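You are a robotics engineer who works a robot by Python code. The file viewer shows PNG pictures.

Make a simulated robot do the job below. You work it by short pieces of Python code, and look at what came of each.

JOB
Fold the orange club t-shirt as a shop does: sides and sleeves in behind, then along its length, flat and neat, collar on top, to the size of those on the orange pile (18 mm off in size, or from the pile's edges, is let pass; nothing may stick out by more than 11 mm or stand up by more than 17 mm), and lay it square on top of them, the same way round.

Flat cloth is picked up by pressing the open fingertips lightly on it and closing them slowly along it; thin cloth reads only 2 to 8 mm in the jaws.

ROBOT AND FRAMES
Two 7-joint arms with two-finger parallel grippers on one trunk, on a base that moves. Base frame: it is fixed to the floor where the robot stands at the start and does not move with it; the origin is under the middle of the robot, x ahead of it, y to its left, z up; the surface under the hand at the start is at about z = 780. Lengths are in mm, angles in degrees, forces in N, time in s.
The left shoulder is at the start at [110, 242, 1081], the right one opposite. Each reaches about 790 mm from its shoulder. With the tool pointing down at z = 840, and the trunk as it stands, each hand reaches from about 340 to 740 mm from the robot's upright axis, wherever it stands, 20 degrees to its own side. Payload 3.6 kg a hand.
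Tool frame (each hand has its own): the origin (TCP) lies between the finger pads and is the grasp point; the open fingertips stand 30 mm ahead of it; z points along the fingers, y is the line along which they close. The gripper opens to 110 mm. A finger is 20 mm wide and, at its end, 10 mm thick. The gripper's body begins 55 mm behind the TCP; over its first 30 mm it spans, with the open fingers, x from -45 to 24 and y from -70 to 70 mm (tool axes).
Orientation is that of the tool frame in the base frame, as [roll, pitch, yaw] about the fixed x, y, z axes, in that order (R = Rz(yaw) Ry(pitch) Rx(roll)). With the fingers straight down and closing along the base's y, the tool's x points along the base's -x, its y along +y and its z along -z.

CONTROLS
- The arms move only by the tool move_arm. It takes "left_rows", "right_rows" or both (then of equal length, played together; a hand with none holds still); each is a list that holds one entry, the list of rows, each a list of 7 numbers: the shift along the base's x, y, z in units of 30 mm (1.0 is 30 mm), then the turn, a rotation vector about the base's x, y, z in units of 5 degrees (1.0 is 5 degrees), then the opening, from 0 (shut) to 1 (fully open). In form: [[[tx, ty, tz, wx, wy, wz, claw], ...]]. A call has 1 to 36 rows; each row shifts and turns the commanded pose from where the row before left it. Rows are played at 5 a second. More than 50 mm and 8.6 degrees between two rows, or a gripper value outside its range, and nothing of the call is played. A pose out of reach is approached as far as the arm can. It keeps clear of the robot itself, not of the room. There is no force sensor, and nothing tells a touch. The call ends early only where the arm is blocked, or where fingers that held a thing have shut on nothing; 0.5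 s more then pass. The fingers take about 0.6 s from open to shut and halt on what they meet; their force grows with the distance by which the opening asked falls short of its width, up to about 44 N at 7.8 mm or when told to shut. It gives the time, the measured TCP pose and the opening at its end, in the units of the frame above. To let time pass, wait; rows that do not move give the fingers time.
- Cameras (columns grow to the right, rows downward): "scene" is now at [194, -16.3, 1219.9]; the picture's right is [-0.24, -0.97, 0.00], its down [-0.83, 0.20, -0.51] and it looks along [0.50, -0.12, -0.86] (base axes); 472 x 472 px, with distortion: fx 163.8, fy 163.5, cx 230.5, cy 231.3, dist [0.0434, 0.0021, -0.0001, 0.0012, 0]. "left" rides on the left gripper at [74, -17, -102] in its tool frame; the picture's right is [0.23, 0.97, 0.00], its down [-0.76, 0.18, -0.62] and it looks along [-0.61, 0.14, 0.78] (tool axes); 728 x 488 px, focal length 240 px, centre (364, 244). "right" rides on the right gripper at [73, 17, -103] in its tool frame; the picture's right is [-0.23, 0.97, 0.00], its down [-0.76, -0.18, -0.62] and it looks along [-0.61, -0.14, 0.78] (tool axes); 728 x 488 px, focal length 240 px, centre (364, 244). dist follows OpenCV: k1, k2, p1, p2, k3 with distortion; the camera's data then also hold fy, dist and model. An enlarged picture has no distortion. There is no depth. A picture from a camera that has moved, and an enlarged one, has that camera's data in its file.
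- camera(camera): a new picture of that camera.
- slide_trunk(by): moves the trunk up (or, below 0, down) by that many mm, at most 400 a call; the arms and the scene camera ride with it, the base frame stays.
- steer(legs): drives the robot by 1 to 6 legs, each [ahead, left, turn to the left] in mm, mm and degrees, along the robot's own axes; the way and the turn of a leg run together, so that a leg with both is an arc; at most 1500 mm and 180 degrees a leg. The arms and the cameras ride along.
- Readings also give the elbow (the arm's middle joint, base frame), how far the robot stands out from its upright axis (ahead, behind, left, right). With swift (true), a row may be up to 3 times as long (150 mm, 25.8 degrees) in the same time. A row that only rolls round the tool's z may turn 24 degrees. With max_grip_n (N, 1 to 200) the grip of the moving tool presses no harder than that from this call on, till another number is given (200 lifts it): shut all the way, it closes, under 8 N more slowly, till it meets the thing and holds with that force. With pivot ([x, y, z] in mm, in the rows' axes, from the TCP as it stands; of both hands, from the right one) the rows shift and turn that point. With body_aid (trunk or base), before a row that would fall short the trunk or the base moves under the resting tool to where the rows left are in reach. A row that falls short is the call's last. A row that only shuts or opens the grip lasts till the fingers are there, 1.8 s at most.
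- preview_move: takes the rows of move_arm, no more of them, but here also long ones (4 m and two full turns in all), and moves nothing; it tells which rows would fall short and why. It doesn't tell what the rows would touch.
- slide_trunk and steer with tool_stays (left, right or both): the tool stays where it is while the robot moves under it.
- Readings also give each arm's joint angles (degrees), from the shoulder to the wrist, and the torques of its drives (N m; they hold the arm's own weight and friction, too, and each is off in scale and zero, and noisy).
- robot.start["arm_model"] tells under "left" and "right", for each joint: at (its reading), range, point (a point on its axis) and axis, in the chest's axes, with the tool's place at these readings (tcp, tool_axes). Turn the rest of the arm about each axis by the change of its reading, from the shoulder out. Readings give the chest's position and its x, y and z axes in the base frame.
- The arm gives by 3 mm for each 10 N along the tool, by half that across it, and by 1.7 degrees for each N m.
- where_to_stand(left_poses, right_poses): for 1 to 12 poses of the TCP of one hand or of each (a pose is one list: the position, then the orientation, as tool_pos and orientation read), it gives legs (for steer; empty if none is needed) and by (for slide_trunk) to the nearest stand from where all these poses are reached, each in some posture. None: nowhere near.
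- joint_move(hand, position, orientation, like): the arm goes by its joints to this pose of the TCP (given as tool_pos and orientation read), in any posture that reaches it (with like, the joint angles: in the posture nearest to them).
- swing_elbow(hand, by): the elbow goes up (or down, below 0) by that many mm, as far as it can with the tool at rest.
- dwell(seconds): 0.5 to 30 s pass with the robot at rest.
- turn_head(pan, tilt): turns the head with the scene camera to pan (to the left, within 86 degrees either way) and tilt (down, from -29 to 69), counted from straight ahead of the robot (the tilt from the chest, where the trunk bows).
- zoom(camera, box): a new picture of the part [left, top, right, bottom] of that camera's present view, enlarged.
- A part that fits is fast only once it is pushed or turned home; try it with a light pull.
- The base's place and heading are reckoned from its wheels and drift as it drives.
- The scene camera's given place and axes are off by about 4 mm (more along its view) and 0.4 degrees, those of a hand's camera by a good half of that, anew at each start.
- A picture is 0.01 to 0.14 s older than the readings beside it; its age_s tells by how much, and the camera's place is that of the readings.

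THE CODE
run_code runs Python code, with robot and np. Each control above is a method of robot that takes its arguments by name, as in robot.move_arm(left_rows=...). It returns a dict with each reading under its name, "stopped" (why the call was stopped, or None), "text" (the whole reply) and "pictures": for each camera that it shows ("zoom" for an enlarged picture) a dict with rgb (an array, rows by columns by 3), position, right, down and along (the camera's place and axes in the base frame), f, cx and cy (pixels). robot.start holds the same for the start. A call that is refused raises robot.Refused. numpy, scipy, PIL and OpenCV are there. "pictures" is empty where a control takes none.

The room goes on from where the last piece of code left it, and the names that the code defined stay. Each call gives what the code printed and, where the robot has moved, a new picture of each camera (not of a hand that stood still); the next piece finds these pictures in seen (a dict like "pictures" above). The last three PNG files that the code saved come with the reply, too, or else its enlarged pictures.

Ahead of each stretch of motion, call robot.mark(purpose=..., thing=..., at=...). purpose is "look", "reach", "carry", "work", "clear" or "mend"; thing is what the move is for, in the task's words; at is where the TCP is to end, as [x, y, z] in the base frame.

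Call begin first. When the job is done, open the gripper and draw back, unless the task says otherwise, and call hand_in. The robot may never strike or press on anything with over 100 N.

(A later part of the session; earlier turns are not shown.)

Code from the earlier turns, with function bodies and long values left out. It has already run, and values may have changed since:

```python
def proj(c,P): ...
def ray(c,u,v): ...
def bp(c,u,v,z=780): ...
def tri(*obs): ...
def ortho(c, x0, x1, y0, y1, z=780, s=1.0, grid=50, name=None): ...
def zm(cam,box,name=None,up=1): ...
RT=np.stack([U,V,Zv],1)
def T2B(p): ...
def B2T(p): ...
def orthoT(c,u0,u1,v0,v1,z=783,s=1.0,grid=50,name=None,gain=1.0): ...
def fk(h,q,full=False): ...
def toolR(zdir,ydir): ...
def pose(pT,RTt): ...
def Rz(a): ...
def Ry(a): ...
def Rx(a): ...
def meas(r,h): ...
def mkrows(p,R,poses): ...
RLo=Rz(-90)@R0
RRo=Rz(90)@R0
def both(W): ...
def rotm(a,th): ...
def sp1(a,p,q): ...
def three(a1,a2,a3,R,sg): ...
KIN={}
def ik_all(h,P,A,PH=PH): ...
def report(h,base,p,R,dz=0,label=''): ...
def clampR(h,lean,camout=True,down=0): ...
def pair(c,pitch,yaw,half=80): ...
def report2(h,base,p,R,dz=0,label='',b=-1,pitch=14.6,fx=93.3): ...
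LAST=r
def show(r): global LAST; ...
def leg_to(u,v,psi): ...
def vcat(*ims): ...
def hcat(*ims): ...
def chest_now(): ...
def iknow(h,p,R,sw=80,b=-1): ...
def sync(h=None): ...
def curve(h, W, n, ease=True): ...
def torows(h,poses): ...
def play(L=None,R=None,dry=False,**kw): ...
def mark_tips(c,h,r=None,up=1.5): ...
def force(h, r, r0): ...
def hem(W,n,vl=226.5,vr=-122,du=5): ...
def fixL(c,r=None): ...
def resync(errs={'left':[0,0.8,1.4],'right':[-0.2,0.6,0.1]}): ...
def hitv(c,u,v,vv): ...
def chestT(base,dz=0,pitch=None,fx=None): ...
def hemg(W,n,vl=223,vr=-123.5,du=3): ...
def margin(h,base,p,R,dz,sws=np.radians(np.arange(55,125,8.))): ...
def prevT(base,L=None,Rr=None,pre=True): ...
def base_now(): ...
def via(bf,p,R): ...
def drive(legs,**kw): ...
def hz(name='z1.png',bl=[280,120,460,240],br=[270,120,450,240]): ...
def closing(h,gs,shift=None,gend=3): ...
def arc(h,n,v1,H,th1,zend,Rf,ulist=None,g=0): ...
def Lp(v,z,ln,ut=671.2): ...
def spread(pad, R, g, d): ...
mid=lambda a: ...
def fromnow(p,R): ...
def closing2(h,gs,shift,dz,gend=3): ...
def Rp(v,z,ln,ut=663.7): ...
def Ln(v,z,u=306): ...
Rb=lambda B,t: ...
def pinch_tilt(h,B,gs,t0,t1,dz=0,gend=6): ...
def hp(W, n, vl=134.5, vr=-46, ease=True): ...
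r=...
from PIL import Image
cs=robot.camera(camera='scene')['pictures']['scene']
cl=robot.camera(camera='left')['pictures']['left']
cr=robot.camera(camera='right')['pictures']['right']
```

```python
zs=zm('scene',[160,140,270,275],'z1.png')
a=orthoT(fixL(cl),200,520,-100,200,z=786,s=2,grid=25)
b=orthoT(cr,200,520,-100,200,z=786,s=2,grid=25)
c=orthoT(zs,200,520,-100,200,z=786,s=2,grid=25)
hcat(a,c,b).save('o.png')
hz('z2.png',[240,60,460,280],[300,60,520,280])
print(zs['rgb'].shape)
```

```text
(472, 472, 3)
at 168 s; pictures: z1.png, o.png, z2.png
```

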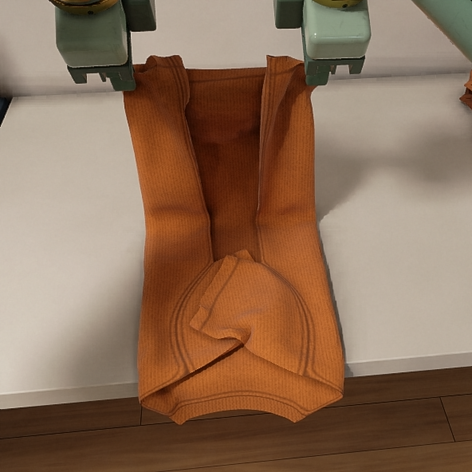

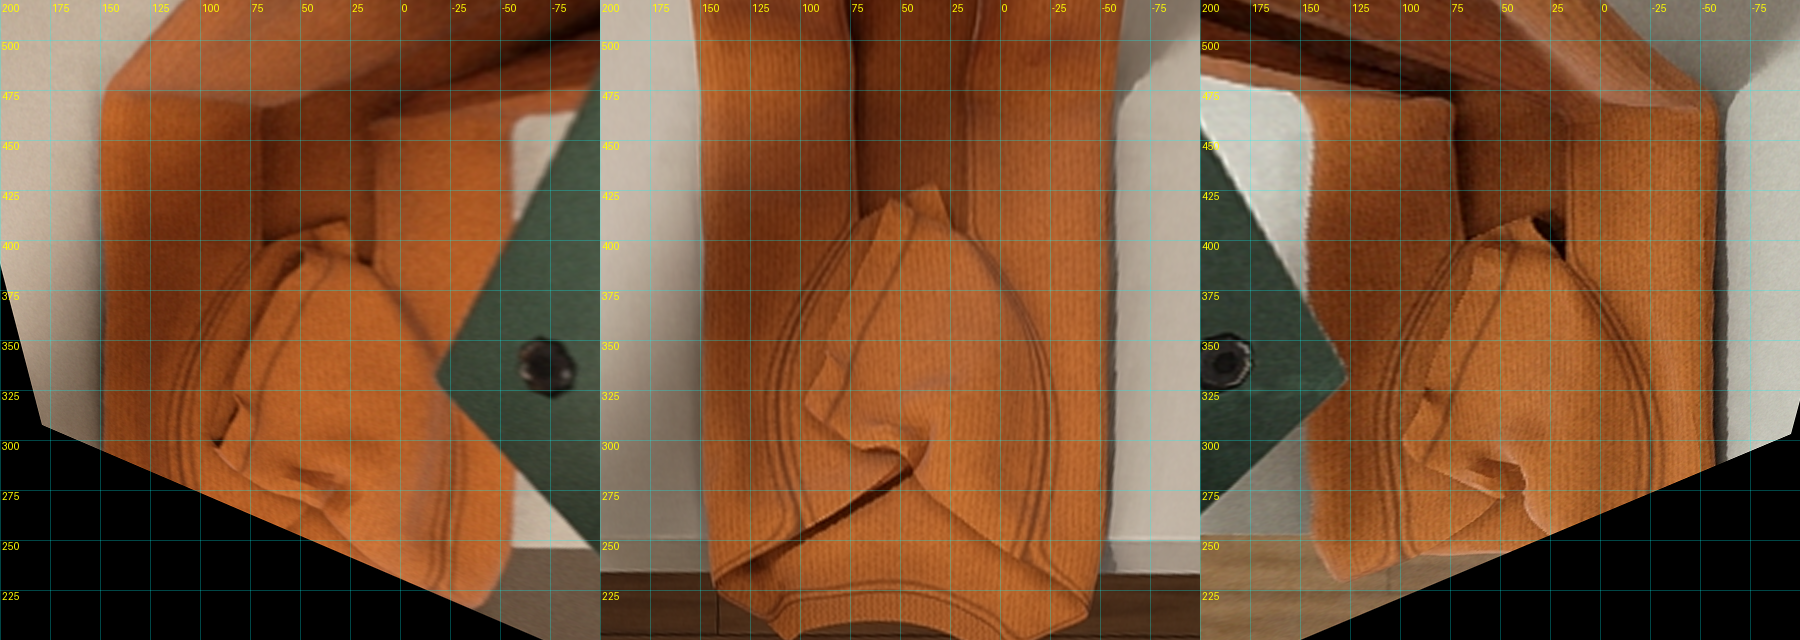

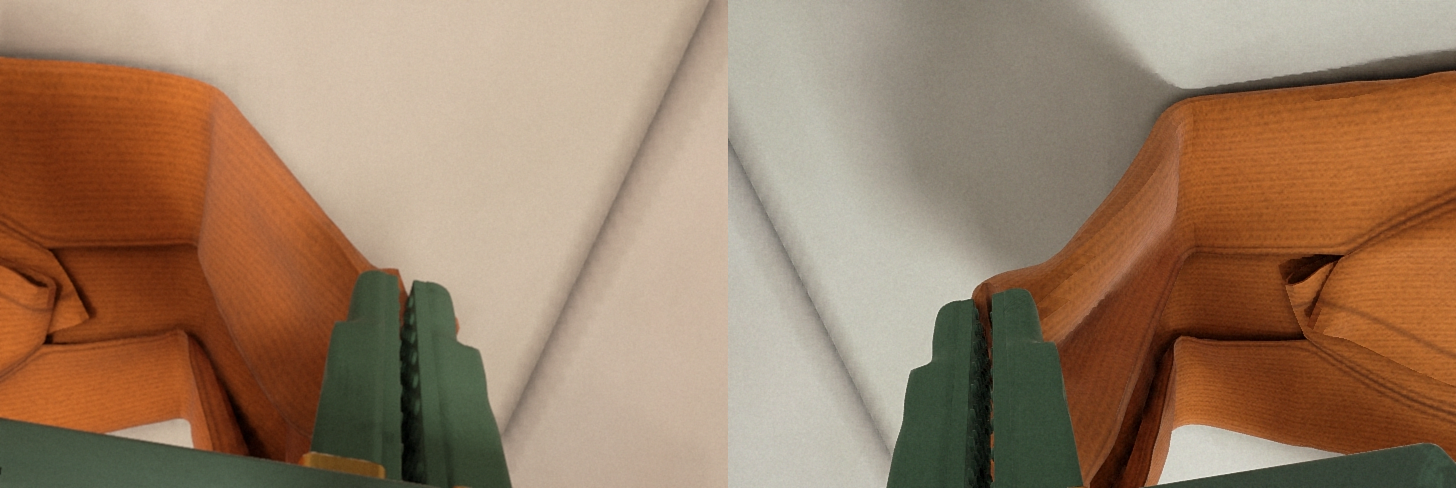

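```python
def bpu(c,x,y,u):
    d=RT.T@ray(c,x,y);p=B2T(c['position']);return (p+d*(u-p[0])/d[0]).round(1)
for px in [(123,92),(135,150),(145,210),(313,90),(315,150),(317,210),(150,56),(288,57),(225,68)]:
    print(px,bpu(zs,*px,468))
W=[(447,980,42),(400,944,58),(345,890,75),(300,846,88)]
P=hp(W,14,vl=133,vr=-46)
play(**P,dry=True)
b=base_now()
for t in (80,90,100,110,120):
  for h,B,v in (('left',RLo,134),('right',RRo,-46)):
    Q=Ry(-t)@B
    report2(h,b,np.array([242,v,800])-30*Q[:,2],Q,label=str(t))
```

```text
(123, 92) [468.  139.  963.5]
(135, 150) [468. 140. 900.]
(145, 210) [468.  144.  822.2]
(313, 90) [468.  -47.3 954.9]
(315, 150) [468.  -51.5 886.4]
(317, 210) [468.  -56.6 804.5]
(150, 56) [468.  107.2 996.7]
(288, 57) [468.  -22.1 989.2]
(225, 68) [468.   38.8 981.8]
PREVIEW every row is in reach
80 l [212. 134. 805.] D=352 sw -15..144 [55, 30, -91, 120, -4, -110, 37] el [ 10. 422. 865.]
80 r [212. -46. 805.] D=350 sw -15..141 [55, 32, -90, 121, -5, -108, 35] el [   1. -333.  867.]
90 l [212. 134. 800.] D=378 sw -18..138 [52, 30, -93, 114, -19, -108, 40] el [ -1. 418. 853.]
90 r [212. -46. 800.] D=376 sw -18..138 [52, 31, -92, 114, -21, -105, 39] el [ -11. -328.  855.]
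100 l [212. 134. 795.] D=409 sw -15..126 [49, 28, -93, 106, -32, -107, 46] el [-10. 410. 843.]
100 r [212. -46. 795.] D=407 sw -15..129 [49, 29, -92, 107, -34, -105, 45] el [ -19. -320.  844.]
110 l [214. 134. 790.] D=443 sw -9..120 [48, 26, -93, 97, -43, -108, 53] el [-16. 398. 833.]
110 r [214. -46. 790.] D=441 sw -9..123 [47, 27, -92, 97, -45, -106, 53] el [ -24. -307.  835.]
120 l [216. 134. 785.] D=479 sw -6..117 [46, 22, -92, 86, -52, -112, 62] el [-18. 380. 825.]
120 r [216. -46. 785.] D=477 sw -6..120 [46, 23, -92, 87, -53, -110, 62] el [ -25. -289.  827.]
at 168 s; pictures: scene
```

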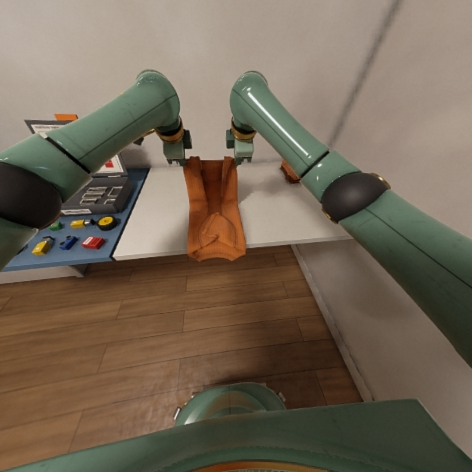

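```python
robot.mark(purpose='work',thing='orange club t-shirt (fold along its length)',at=list(T2B([262,45,838]).round()))
W=[(447,980,42),(400,942,58),(345,887,75),(292,836,90)]
r=play(**hp(W,16,vl=134.5,vr=-45))
zs=zm('scene',[160,170,270,280],'z1.png')
cl=robot.camera(camera='left')['pictures']['left'];cr=robot.camera(camera='right')['pictures']['right']
a=orthoT(fixL(cl),200,520,-100,200,z=792,s=2,grid=25)
b=orthoT(cr,200,520,-100,200,z=792,s=2,grid=25)
c=orthoT(zs,200,520,-100,200,z=792,s=2,grid=25)
hcat(a,c,b).save('o.png')
```

```text
t 171.8 stopped None
left T [262.6 137.8 835.1] z [ 1. -0. -0.] x [ 0.  1. -0.] g 2.4 q [67.9, 29.6, -98.9, 112.3, -5.4, -109.0, 45.9] el [ 49. 418. 908.]
right T [260.1 -45.1 835.9] z [ 1. -0. -0.] x [-0. -1.  0.] g 3.4 q [52.9, 29.7, -81.5, 112.6, -19.4, -94.6, 29.0] el [  -4. -324.  861.]
base T [-289.5   50.6] -0.5 chest [-199.4   49.1 1086.8] pitch -14.6 out [580.0, 320.0, 440.0, 440.0]
 err left [-0.6  3.3  0.9] [-0.1  0.1 -0.2] tq [10.88, -0.13, 6.23, 3.76, -1.15, -0.55, -0.01]
 err right [-0.7 -0.1 -0.1] [-0.   0.1 -0. ] tq [10.63, -0.09, 5.41, 4.96, -0.82, -0.46, -0.02]
at 172 s; pictures: scene, right, left, z1.png, o.png
```

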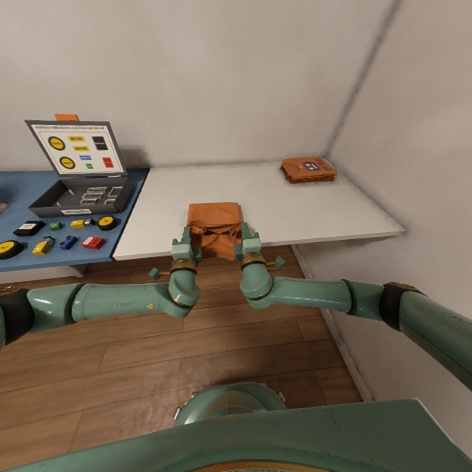

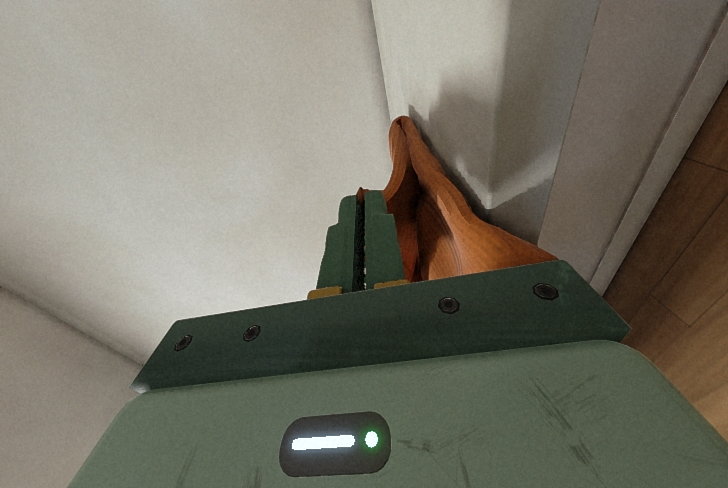

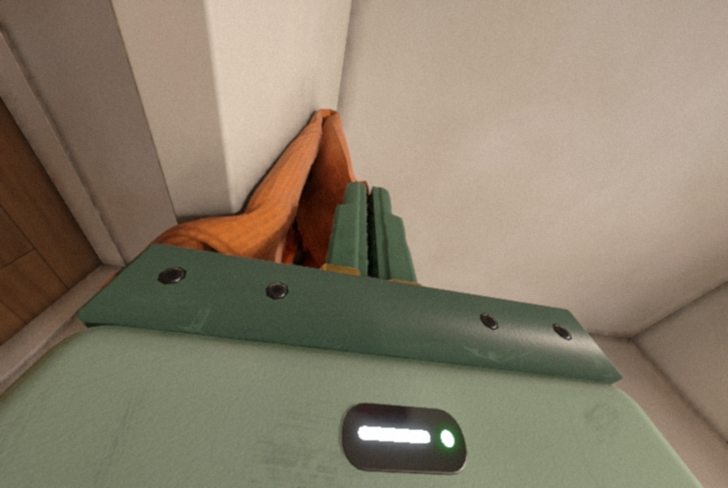

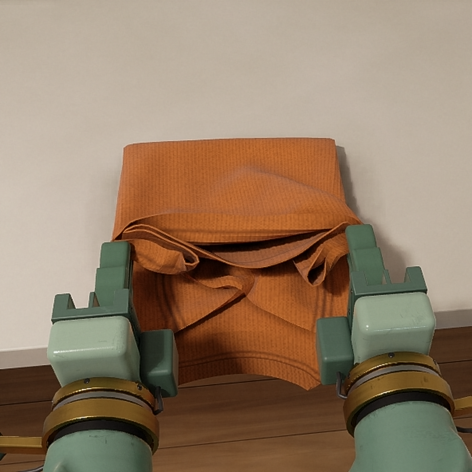

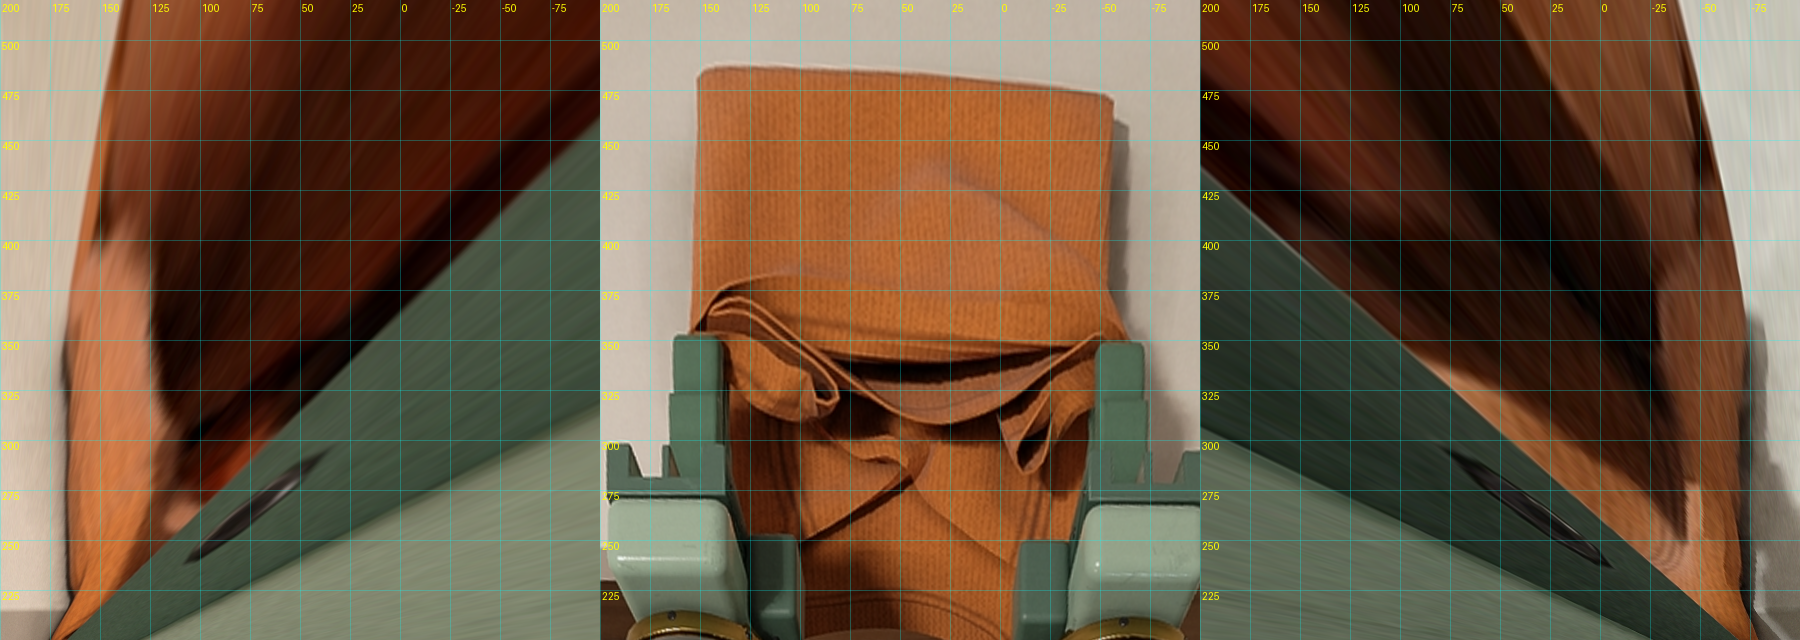

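```python
P,res=tri((cr,402,116),(zs,334,141));print('right fold',B2T(P).round(1),res)
P,res=tri((fixL(cl),326,109),(zs,126,146));print('left fold',B2T(P).round(1),res)
z2=zm('scene',[180,205,250,260],'z1.png',up=2)
a,b=hz('z2.png',[230,90,410,270],[320,90,500,270])
for nm,c,px in (('L',fixL(cl),(231,209)),('R',cr,(487,209))):
    print(nm,B2T(bp(c,*px,780)).round(1))
```

```text
right fold [470.6 -54.3 787.8] [2.9 2.9]
left fold [487.6 147.4 786.6] [3.4 3.4]
L [239.  150.8 780. ]
R [242.6 -58.2 780. ]
at 172 s; pictures: z1.png, z2.png
```

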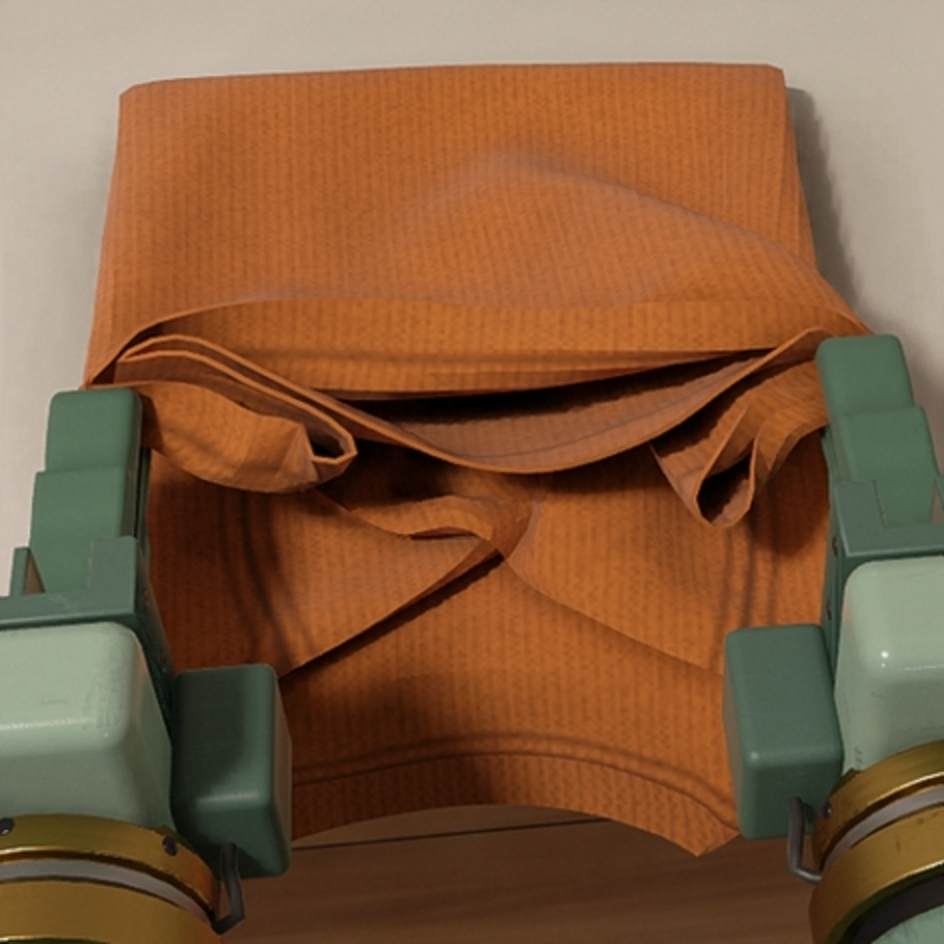

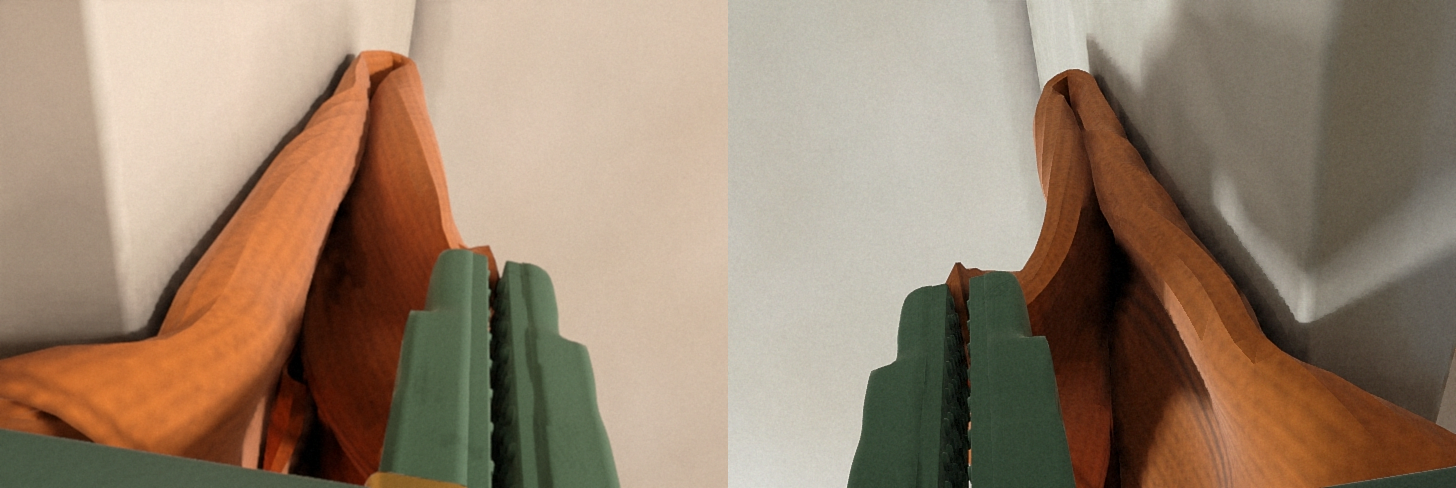

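```python
def hp2(W,n,ease=True):
    # W: (uL,uR,z,pitch,vl,vr)
    out={}
    for key,h,B,i,j,du,dz in (('L','left',RLo,0,4,0.6,-0.9),('R','right',RRo,1,5,0.7,0)):
        K=[]
        for w in W:
            Q=Ry(-w[3])@B;K.append((np.array([w[i]+du,w[j],w[2]+dz])-30*Q[:,2],Q,w[6] if len(w)>6 else 0))
        out[key]=curve(h,K,n,ease)
    return out
robot.mark(purpose='work',thing='orange club t-shirt (fold along its length)',at=list(T2B([214,45,808]).round()))
r=play(**hp2([(268,270,858,100,138,-48),(248,253,848,108,139.5,-49),(240,245,820,114,139.5,-49)],12))
def look1():
    global zs,cl,cr,z2
    zs=zm('scene',[160,170,270,280])
    z2=zm('scene',[175,200,255,280],'z1.png',up=2)
    cl=robot.camera(camera='left')['pictures']['left'];cr=robot.camera(camera='right')['pictures']['right']
    orthoT(zs,170,520,-100,200,z=795,s=2.5,grid=25,name='o.png')
look1()
```

```text
t 174.9 stopped None
left T [213.1 142.5 807.5] z [ 0.91 -0.    0.41] x [ 0.  1. -0.] g 2.4 q [57.5, 25.9, -104.3, 97.9, -31.9, -121.8, 63.1] el [ 17. 400. 862.]
right T [217.7 -49.2 807.6] z [0.91 0.   0.4 ] x [ 0. -1.  0.] g 3.1 q [46.1, 27.0, -88.5, 97.3, -50.6, -103.0, 51.9] el [ -31. -310.  833.]
base T [-289.5   50.6] -0.5 chest [-199.2   49.1 1086. ] pitch -14.6 out [540.0, 320.0, 420.0, 420.0]
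 err left [-0.1  3.   0.6] [-0.1 -0.1 -0.1] tq [9.52, -0.47, 5.04, 4.58, -0.8, -0.68, -0.08]
 err right [-0.6 -0.2 -0.2] [-0.   0.2  0.1] tq [10.1, -0.1, 4.52, 4.72, -0.74, -0.57, 0.01]
at 175 s; pictures: scene, right, left, z1.png, o.png
```

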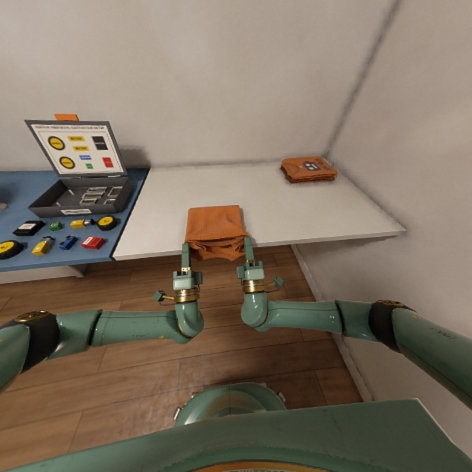

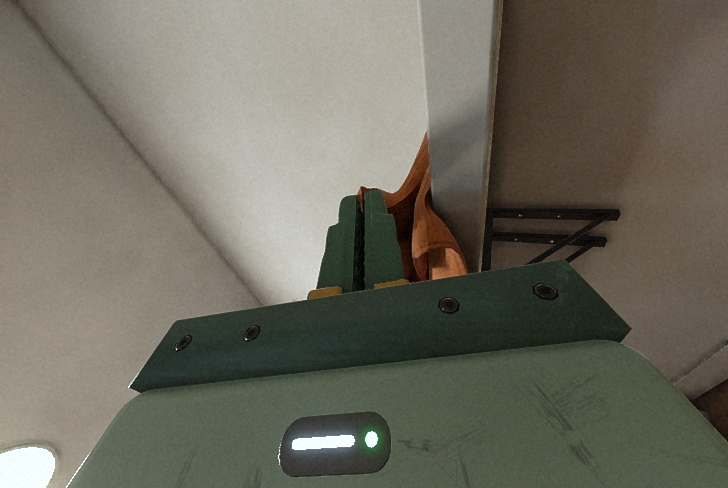

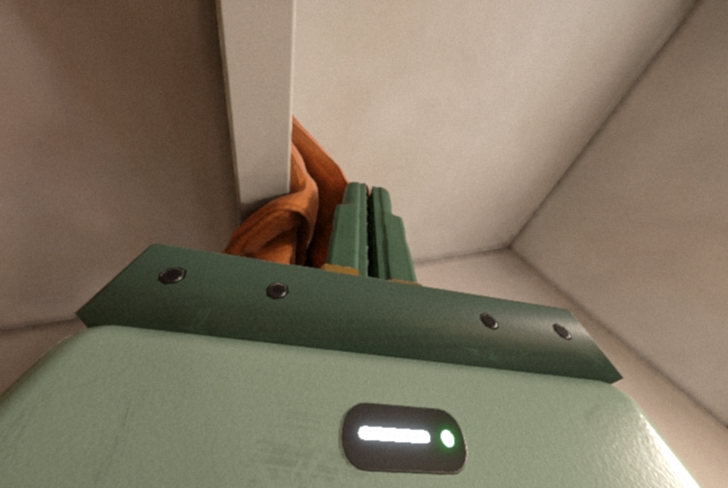

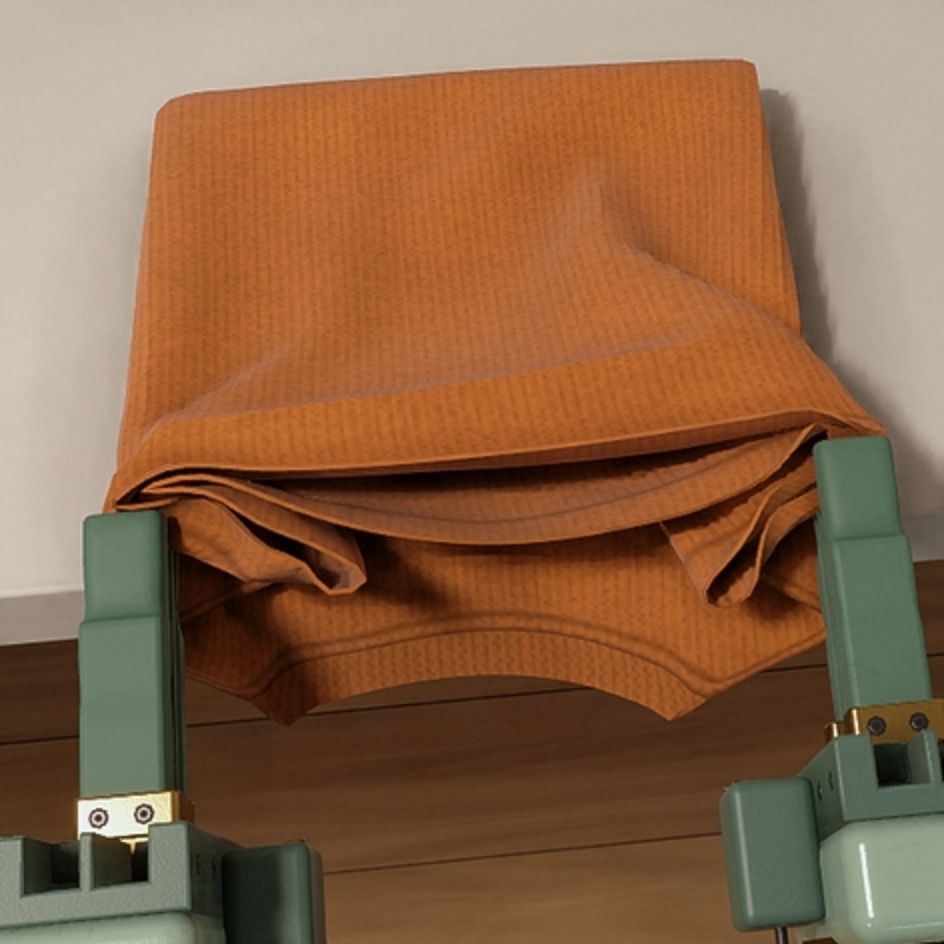

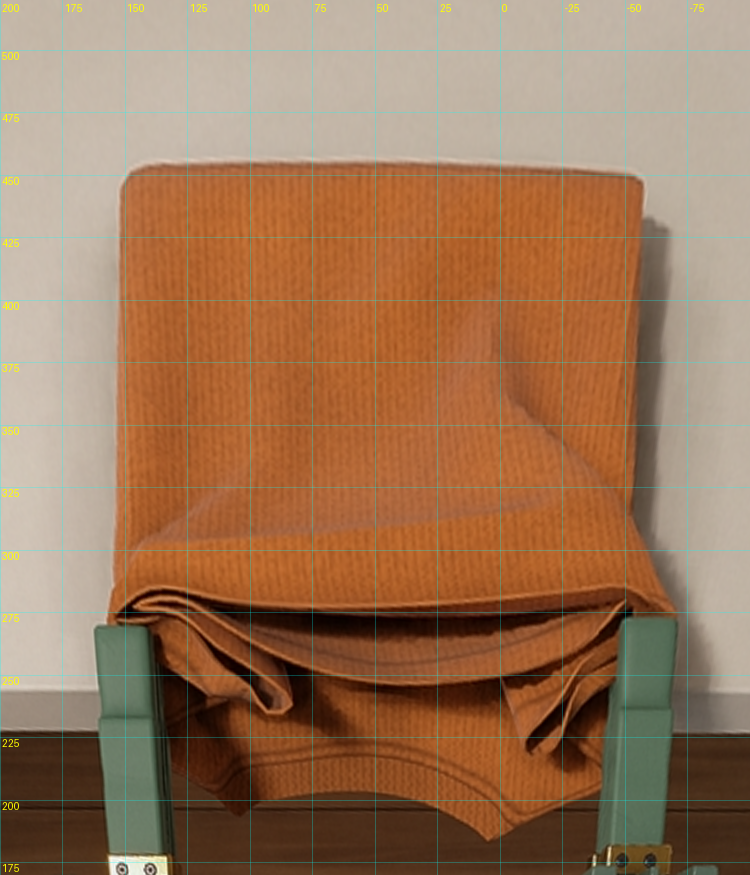

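```python
z3=zm('scene',[182,225,252,265])
im=Image.fromarray(z3['rgb']);print(im.size)
im=im.resize((im.width*3,im.height*3),Image.BICUBIC)
A=np.asarray(im).astype(float);A=np.clip((A/255)**0.8*290,0,255).astype(np.uint8)
Image.fromarray(A).save('z1.png')
a,b=hz('z2.png',[210,100,410,280],[320,110,520,290])
print(a['rgb'].shape)
```

```text
(472, 472)
(488, 728, 3)
at 175 s; pictures: z1.png, z2.png
```

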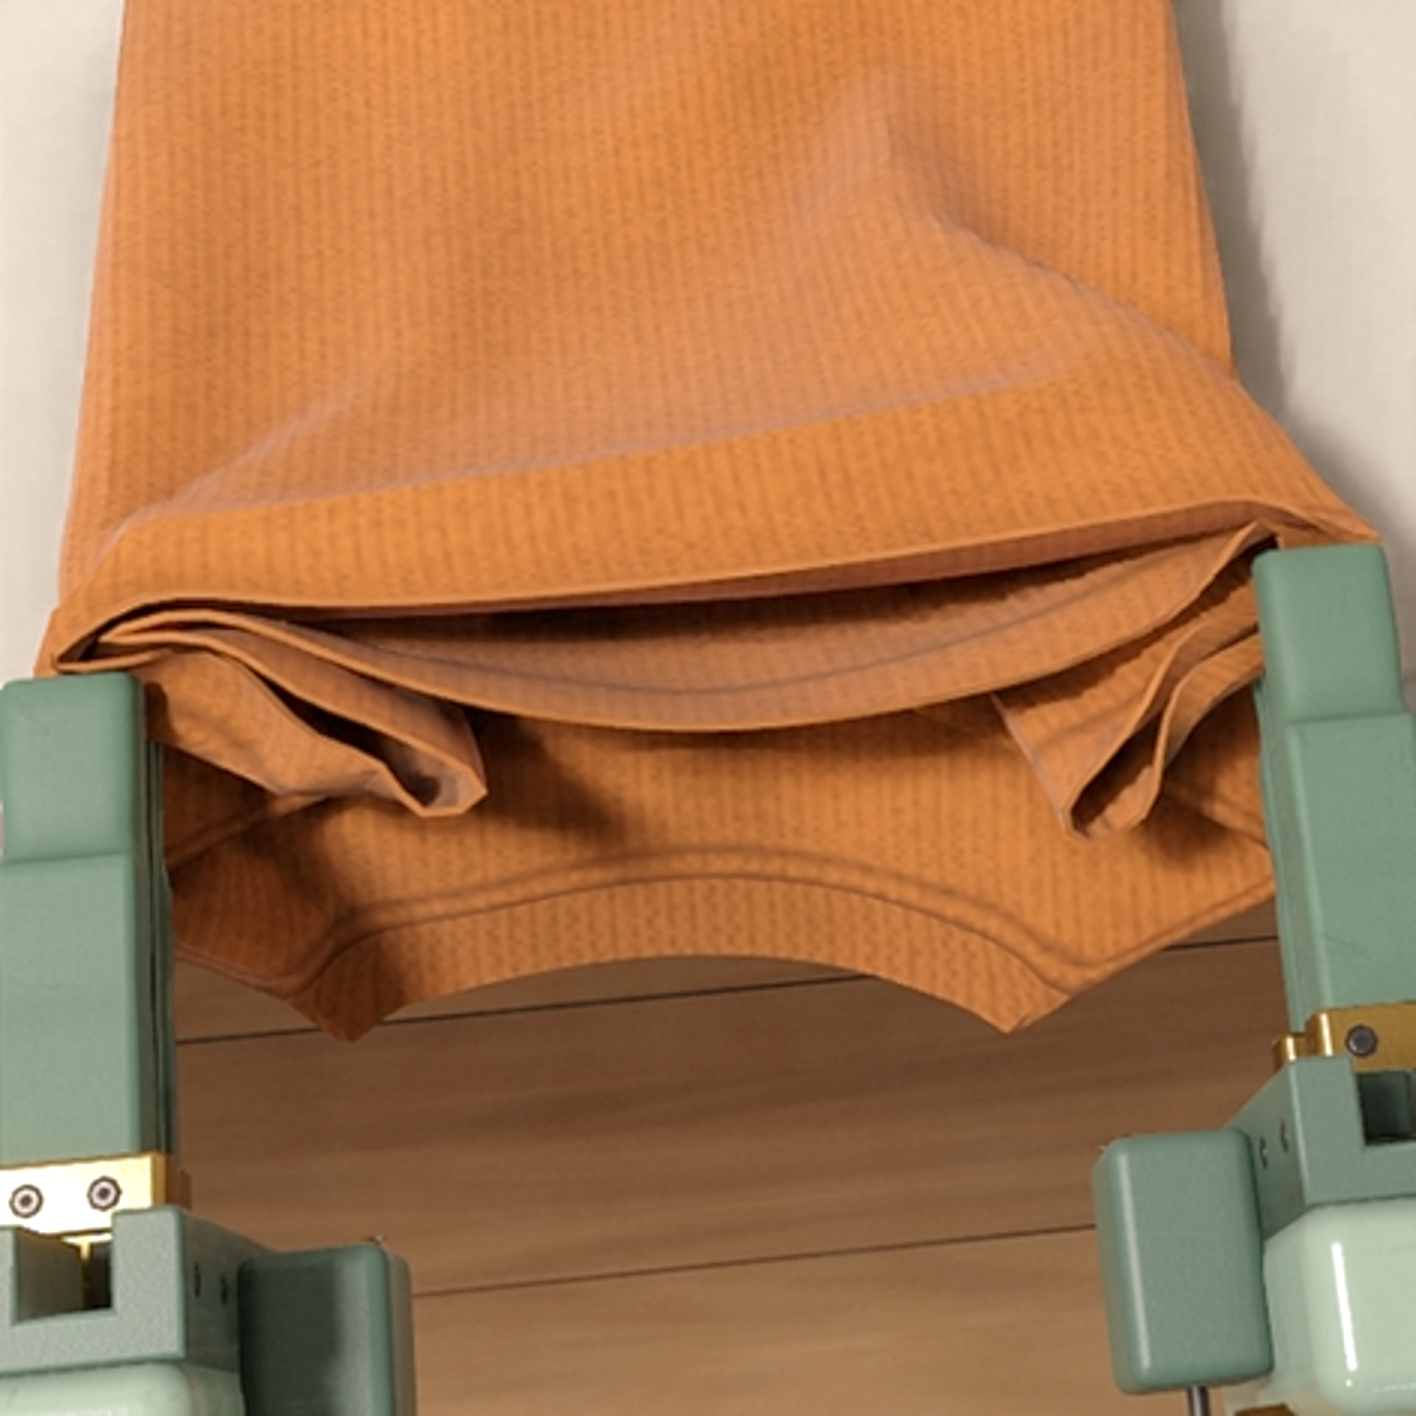

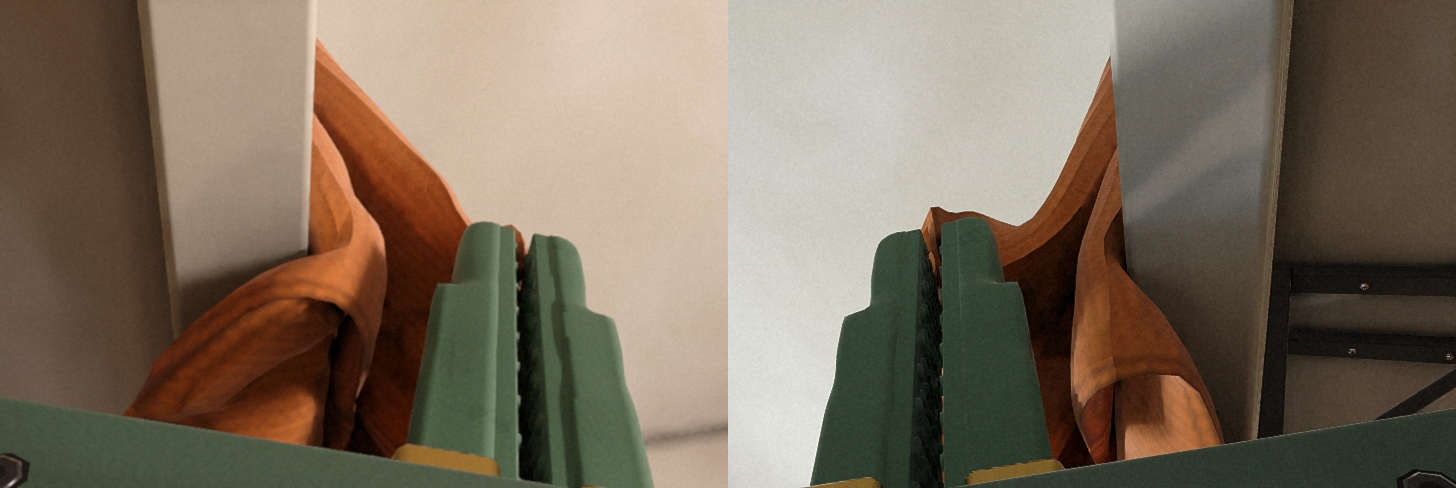

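```python
def pp(tip,pitch,yaw,lean,half=76):
    M=Rz(yaw)@Ry(pitch);out={}
    for h,s in (('left',1),('right',-1)):
        R=M@clampR(h,lean[h]);out[h]=(np.array(tip,float)+M@[0,s*half,0]-30*R[:,2],R)
    return out
KP=[((701,-548,1040),105),((701,-470,965),122),((701,-380,835),145),((701,-315,855),145)]
import itertools,time
t0=time.time();res={}
for h in ('right','left'):
  for bu,bv,ps,dz,ln in itertools.product((20,50),(-280,-220,-160,-100),(-20,-10,0,10,20),(0,100),(15,25,35,45)):
    m=[margin(h,(bu,bv,ps),*pp(t,p,90,{h:ln,'left' if h=='right' else 'right':0})[h],dz) for t,p in KP]
    res[(h,bu,bv,ps,dz,ln)]=m
print(time.time()-t0)
rows=[]
for bu,bv,ps,dz in itertools.product((20,50),(-280,-220,-160,-100),(-20,-10,0,10,20),(0,100)):
    R_=[min(res[('right',bu,bv,ps,dz,l)]) for l in (15,25,35,45)];L_=[min(res[('left',bu,bv,ps,dz,l)]) for l in (15,25,35,45)]
    rows.append((min(max(R_),max(L_)),bu,bv,ps,dz,np.round(R_).tolist(),np.round(L_).tolist()))
rows.sort(reverse=True)
for x in rows[:30]: print(round(x[0]),x[1:])
print(KIN['right']['rng'],KIN['right']['S'])
```

```text
1.6237692832946777
-6 (50, -280, 0, 0, [-31.0, -20.0, -9.0, 3.0], [-14.0, -6.0, -12.0, -9.0])
-6 (20, -280, 0, 0, [-39.0, -28.0, -17.0, -6.0], [-20.0, -12.0, -5.0, -13.0])
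-6 (50, -280, 10, 0, [-16.0, -5.0, 7.0, 17.0], [-27.0, -19.0, -12.0, -6.0])
-8 (50, -160, -20, 0, [-42.0, -30.0, -18.0, -8.0], [-16.0, -10.0, -5.0, -8.0])
-8 (50, -220, -10, 0, [-36.0, -24.0, -13.0, -2.0], [-15.0, -8.0, -11.0, -8.0])
-9 (50, -280, 10, 100, [-35.0, -25.0, -15.0, -5.0], [-29.0, -21.0, -14.0, -9.0])
-11 (50, -220, 0, 0, [-21.0, -9.0, 3.0, 13.0], [-29.0, -21.0, -15.0, -11.0])
-11 (20, -220, -10, 0, [-44.0, -33.0, -21.0, -11.0], [-21.0, -13.0, -7.0, -12.0])
-12 (20, -280, 10, 0, [-24.0, -13.0, -1.0, 10.0], [-34.0, -26.0, -18.0, -12.0])
-13 (50, -280, -10, 0, [-46.0, -35.0, -23.0, -13.0], [1.0, 7.0, 8.0, 8.0])
-14 (50, -220, 0, 100, [-39.0, -28.0, -18.0, -9.0], [-31.0, -24.0, -18.0, -14.0])
-15 (50, -160, -10, 0, [-27.0, -15.0, -3.0, 7.0], [-31.0, -24.0, -19.0, -15.0])
-15 (20, -280, 10, 100, [-43.0, -33.0, -22.0, -13.0], [-36.0, -28.0, -21.0, -15.0])
-16 (20, -220, 0, 0, [-29.0, -18.0, -6.0, 5.0], [-35.0, -27.0, -21.0, -16.0])
-16 (50, -220, -20, 0, [-50.0, -39.0, -27.0, -16.0], [0.0, 7.0, 11.0, 11.0])
-17 (20, -160, -20, 0, [-51.0, -39.0, -27.0, -17.0], [-22.0, -15.0, -10.0, -6.0])
-17 (50, -280, 20, 0, [-0.0, 11.0, 22.0, 31.0], [-39.0, -31.0, -24.0, -17.0])
-19 (50, -280, 0, 100, [-49.0, -38.0, -28.0, -19.0], [-16.0, -9.0, -15.0, -11.0])
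-19 (50, -280, 20, 100, [-21.0, -11.0, -0.0, 9.0], [-40.0, -31.0, -24.0, -19.0])
-20 (20, -160, -10, 0, [-36.0, -24.0, -13.0, -2.0], [-36.0, -29.0, -24.0, -20.0])
-20 (50, -100, -20, 0, [-34.0, -22.0, -11.0, -0.0], [-33.0, -27.0, -23.0, -20.0])
-20 (50, -160, -10, 100, [-45.0, -34.0, -23.0, -14.0], [-34.0, -28.0, -23.0, -20.0])
-20 (20, -220, 0, 100, [-48.0, -37.0, -26.0, -17.0], [-38.0, -30.0, -24.0, -20.0])
-21 (20, -280, -10, 0, [-54.0, -43.0, -31.0, -21.0], [-6.0, 3.0, 6.0, 7.0])
-22 (50, -220, -10, 100, [-53.0, -42.0, -31.0, -22.0], [-18.0, -11.0, -6.0, -13.0])
-23 (50, -220, 10, 0, [-5.0, 7.0, 18.0, 28.0], [-42.0, -34.0, -28.0, -23.0])
-23 (20, -100, -20, 0, [-44.0, -32.0, -20.0, -10.0], [-38.0, -32.0, -27.0, -23.0])
-24 (20, -280, 20, 0, [-9.0, 3.0, 14.0, 24.0], [-46.0, -38.0, -30.0, -24.0])
-25 (20, -160, -10, 100, [-54.0, -42.0, -32.0, -23.0], [-40.0, -33.0, -28.0, -25.0])
-25 (50, -220, 10, 100, [-25.0, -15.0, -5.0, 5.0], [-43.0, -35.0, -29.0, -25.0])
[[ -66.  170.]
 [ -23.  147.]
 [-147.  147.]
 [   2.  144.]
 [-164.  164.]
 [-164.  164.]
 [-172.  172.]] [  19.3 -241.7    0. ]
at 175 s; pictures: none, as the robot has not moved
```

```python
b=(50,-260,0)
for t,p in KP:
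    for h in ('left','right'):
        ln={'left':25,'right':45}
        P,R=pp(t,p,90,ln)[h]
        c,C=chestT(b,0);o=ik_all(h,C.T@(P-c),C.T@R,np.radians([20,40,60,80,100,120]))
        print(t,p,h,P.round(),R[:,2].round(2),'D',None if o is None else round(o['D']))
        if o is not None:
            for br in (-1,1):
                if br in o: print('   ',br,[x.round().astype(int).tolist() for x in o[br][[0,2,4]]])
print(LAST['stands out'],robot.start.keys())
```

```text
(701, -548, 1040) 105 left [ 612. -541. 1066.] [ 0.42 -0.23 -0.88] D None
(701, -548, 1040) 105 right [ 756. -543. 1060.] [ 0.71 -0.18 -0.68] D 472
    -1 [[78, 14, -15, 88, 55, -130, -131], [94, 36, -52, 88, 76, -112, -115], [128, 42, -104, 88, 88, -82, -111]]
    1 [[78, 14, -15, 88, 140, 130, -46], [94, 36, -52, 88, -177, 112, -9], [128, 42, -104, 88, -139, 82, 22]]
(701, -470, 965) 122 left [ 612. -456.  988.] [ 0.42 -0.48 -0.77] D 509
    -1 [[65, -37, -25, 76, 42, -118, 91], [81, -18, -50, 76, 68, -107, 109], [103, -7, -78, 76, 86, -82, 115]]
    1 [[65, -37, -25, 76, 142, 118, -169], [81, -18, -50, 76, -179, 107, -139], [103, -7, -78, 76, -141, 82, -111]]
(701, -470, 965) 122 right [ 756. -459.  983.] [ 0.71 -0.37 -0.6 ] D 474
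    -1 [[66, -3, -18, 88, 17, -119, -146], [81, 19, -51, 88, 53, -125, -115], [108, 28, -92, 88, 74, -107, -99]]
    1 [[66, -3, -18, 88, 116, 119, -47], [81, 19, -51, 88, 146, 125, -22], [108, 28, -92, 88, -174, 107, 14]]
(701, -380, 835) 145 left [ 612. -358.  851.] [ 0.42 -0.74 -0.52] D 440
    -1 [[40, -8, -30, 98, 55, -82, 74], [60, 13, -59, 98, 58, -59, 95], [90, 20, -96, 98, 47, -34, 125]]
    1 [[40, -8, -30, 98, -172, 82, -153], [60, 13, -59, 98, -154, 59, -116], [90, 20, -96, 98, -150, 34, -72]]
(701, -380, 835) 145 right [ 756. -363.  847.] [ 0.71 -0.58 -0.41] D 546
    -1 [[56, -16, -27, 62, -26, -96, -146], [69, -2, -60, 62, 16, -114, -121], [88, 2, -95, 62, 53, -116, -99]]
    1 [[56, -16, -27, 62, 96, 96, -24], [69, -2, -60, 62, 121, 114, -17], [88, 2, -95, 62, 155, 116, 3]]
(701, -315, 855) 145 left [ 612. -293.  871.] [ 0.42 -0.74 -0.52] D 409
    -1 [[40, 0, -25, 106, 65, -90, 77], [60, 23, -55, 106, 66, -61, 93], [93, 31, -97, 106, 53, -31, 119]]
    1 [[40, 0, -25, 106, -168, 90, -156], [60, 23, -55, 106, -146, 61, -120], [93, 31, -97, 106, -143, 31, -76]]
(701, -315, 855) 145 right [ 756. -298.  867.] [ 0.71 -0.58 -0.41] D 573
    -1 [[63, -25, -26, 48, -30, -98, -140], [74, -14, -59, 48, 13, -113, -120], [89, -10, -93, 48, 52, -115, -103]]
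    1 [[63, -25, -26, 48, 91, 98, -19], [74, -14, -59, 48, 119, 113, -14], [89, -10, -93, 48, 156, 115, 1]]
[540.0, 320.0, 420.0, 420.0] dict_keys(['stopped', 'text', 'clock', 'left_tool_pos', 'left_orientation', 'left_grip_width', 'left_joint angles', 'left_joint torques', 'left_elbow', 'right_tool_pos', 'right_orientation', 'right_grip_width', 'right_joint angles', 'right_joint torques', 'right_elbow', 'trunk travel left (down, up)', 'robot x, y, heading', 'stands out', 'chest position', 'chest axes', 'head pan, tilt', 'pictures', 'arm_model'])
at 175 s; pictures: none, as the robot has not moved
```

```python
def keyposes(h,ln,pA,pC):
    l={'left':ln,'right':ln};o=[]
    o.append(pp((701,-565,1040),pA,90,l)[h])
    o.append(pp((701,-480,935),(pA+pC)/2,90,l)[h])
    P,R=pp((701,-378,835),pC,90,l)[h];o.append((P,R))
    o.append((P-50*R[:,2],R))
    return o
t0=time.time();res={};LN=(15,25,35,45)
G=list(itertools.product((30,60),(-320,-280,-240,-200),(-10,0,10,20),(-50,0,60),(125,140),(135,148)))
rows=[]
for g in G:
    bu,bv,ps,dz,pA,pC=g
    m={h:[min(margin(h,(bu,bv,ps),P,R,dz) for P,R in keyposes(h,ln,pA,pC)) for ln in LN] for h in ('left','right')}
    rows.append((min(max(m['left']),max(m['right'][1:])),g,np.round(m['right']).tolist(),np.round(m['left']).tolist()))
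rows.sort(reverse=True)
for x in rows[:40]: print(round(x[0]),x[1:])
print(time.time()-t0)
```

```text
19 ((60, -320, 0, -50, 140, 135), [-15.0, -0.0, 11.0, 21.0], [19.0, 19.0, 16.0, 12.0])
19 ((60, -240, -10, -50, 140, 135), [-16.0, -3.0, 9.0, 19.0], [20.0, 19.0, 15.0, 12.0])
15 ((60, -320, 0, -50, 140, 148), [-23.0, -9.0, 5.0, 15.0], [19.0, 19.0, 14.0, 11.0])
13 ((60, -240, -10, -50, 140, 148), [-23.0, -9.0, 3.0, 13.0], [20.0, 17.0, 12.0, 11.0])
13 ((30, -320, 0, -50, 140, 135), [-23.0, -9.0, 3.0, 13.0], [17.0, 17.0, 16.0, 13.0])
13 ((60, -320, 0, 0, 140, 135), [-21.0, -8.0, 3.0, 13.0], [19.0, 19.0, 17.0, 14.0])
11 ((60, -280, -10, -50, 140, 135), [-23.0, -10.0, 2.0, 11.0], [23.0, 15.0, 10.0, 7.0])
11 ((60, -280, -10, -50, 125, 135), [-23.0, -10.0, 2.0, 11.0], [18.0, 15.0, 10.0, 7.0])
11 ((60, -280, 0, 0, 140, 148), [-22.0, -9.0, 3.0, 13.0], [11.0, 11.0, 9.0, 6.0])
11 ((60, -280, 0, 0, 140, 135), [-14.0, -1.0, 10.0, 19.0], [11.0, 11.0, 9.0, 6.0])
11 ((60, -320, 0, 0, 125, 135), [-21.0, -8.0, 3.0, 13.0], [9.0, 11.0, 10.0, 8.0])
11 ((60, -200, -10, -50, 140, 148), [-17.0, -3.0, 9.0, 20.0], [11.0, 10.0, 8.0, 4.0])
11 ((60, -200, -10, -50, 140, 135), [-10.0, 3.0, 14.0, 24.0], [11.0, 10.0, 8.0, 4.0])
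11 ((60, -280, 0, -50, 140, 148), [-15.0, 0.0, 12.0, 21.0], [10.0, 11.0, 9.0, 5.0])
11 ((60, -280, 0, -50, 140, 135), [-7.0, 7.0, 18.0, 27.0], [10.0, 11.0, 9.0, 5.0])
10 ((60, -200, -10, 0, 140, 135), [-17.0, -6.0, 6.0, 15.0], [10.0, 10.0, 8.0, 4.0])
10 ((60, -240, -10, 0, 140, 135), [-22.0, -11.0, 1.0, 10.0], [20.0, 19.0, 16.0, 13.0])
10 ((60, -200, -10, 0, 140, 148), [-24.0, -12.0, 0.0, 10.0], [10.0, 10.0, 8.0, 4.0])
10 ((30, -240, -10, -50, 140, 135), [-25.0, -13.0, -0.0, 10.0], [15.0, 18.0, 16.0, 13.0])
10 ((60, -240, -10, 0, 125, 135), [-22.0, -11.0, 1.0, 10.0], [8.0, 10.0, 9.0, 6.0])
9 ((60, -320, 0, -50, 125, 148), [-23.0, -9.0, 5.0, 15.0], [8.0, 9.0, 9.0, 7.0])
9 ((60, -320, 0, -50, 125, 135), [-15.0, -0.0, 11.0, 21.0], [8.0, 9.0, 9.0, 7.0])
9 ((30, -280, 0, 0, 140, 135), [-22.0, -10.0, 1.0, 11.0], [7.0, 9.0, 8.0, 6.0])
9 ((60, -240, -10, -50, 125, 148), [-23.0, -9.0, 3.0, 13.0], [8.0, 9.0, 8.0, 5.0])
9 ((60, -240, -10, -50, 125, 135), [-16.0, -3.0, 9.0, 19.0], [8.0, 9.0, 8.0, 5.0])
9 ((30, -280, 0, -50, 140, 148), [-23.0, -9.0, 4.0, 15.0], [8.0, 9.0, 8.0, 5.0])
9 ((30, -280, 0, -50, 140, 135), [-16.0, -2.0, 9.0, 20.0], [8.0, 9.0, 8.0, 5.0])
9 ((30, -200, -10, -50, 140, 148), [-25.0, -12.0, 0.0, 11.0], [6.0, 9.0, 7.0, 4.0])
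9 ((30, -200, -10, -50, 140, 135), [-19.0, -7.0, 5.0, 15.0], [6.0, 9.0, 7.0, 4.0])
8 ((30, -320, 0, -50, 125, 135), [-23.0, -9.0, 3.0, 13.0], [5.0, 8.0, 8.0, 6.0])
8 ((30, -320, 0, -50, 140, 148), [-31.0, -17.0, -3.0, 8.0], [17.0, 17.0, 16.0, 13.0])
8 ((30, -320, 0, -50, 125, 148), [-31.0, -17.0, -3.0, 8.0], [5.0, 8.0, 8.0, 6.0])
7 ((30, -240, -10, -50, 125, 135), [-25.0, -13.0, -0.0, 10.0], [2.0, 7.0, 7.0, 5.0])
7 ((60, -280, 0, 60, 140, 135), [-24.0, -13.0, -2.0, 7.0], [9.0, 10.0, 9.0, 6.0])
6 ((30, -200, -10, 0, 140, 135), [-27.0, -15.0, -3.0, 6.0], [4.0, 9.0, 7.0, 4.0])
6 ((60, -320, 0, 0, 140, 148), [-30.0, -16.0, -5.0, 6.0], [19.0, 19.0, 17.0, 14.0])
6 ((60, -320, 0, 0, 125, 148), [-30.0, -16.0, -5.0, 6.0], [9.0, 11.0, 10.0, 8.0])
5 ((30, -240, -10, -50, 140, 148), [-32.0, -18.0, -6.0, 5.0], [15.0, 18.0, 16.0, 13.0])
5 ((30, -240, -10, -50, 125, 148), [-32.0, -18.0, -6.0, 5.0], [2.0, 7.0, 7.0, 5.0])
5 ((60, -280, -10, -50, 140, 148), [-30.0, -16.0, -11.0, 5.0], [21.0, 13.0, 8.0, 6.0])
10.51508378982544
at 175 s; pictures: none, as the robot has not moved
```

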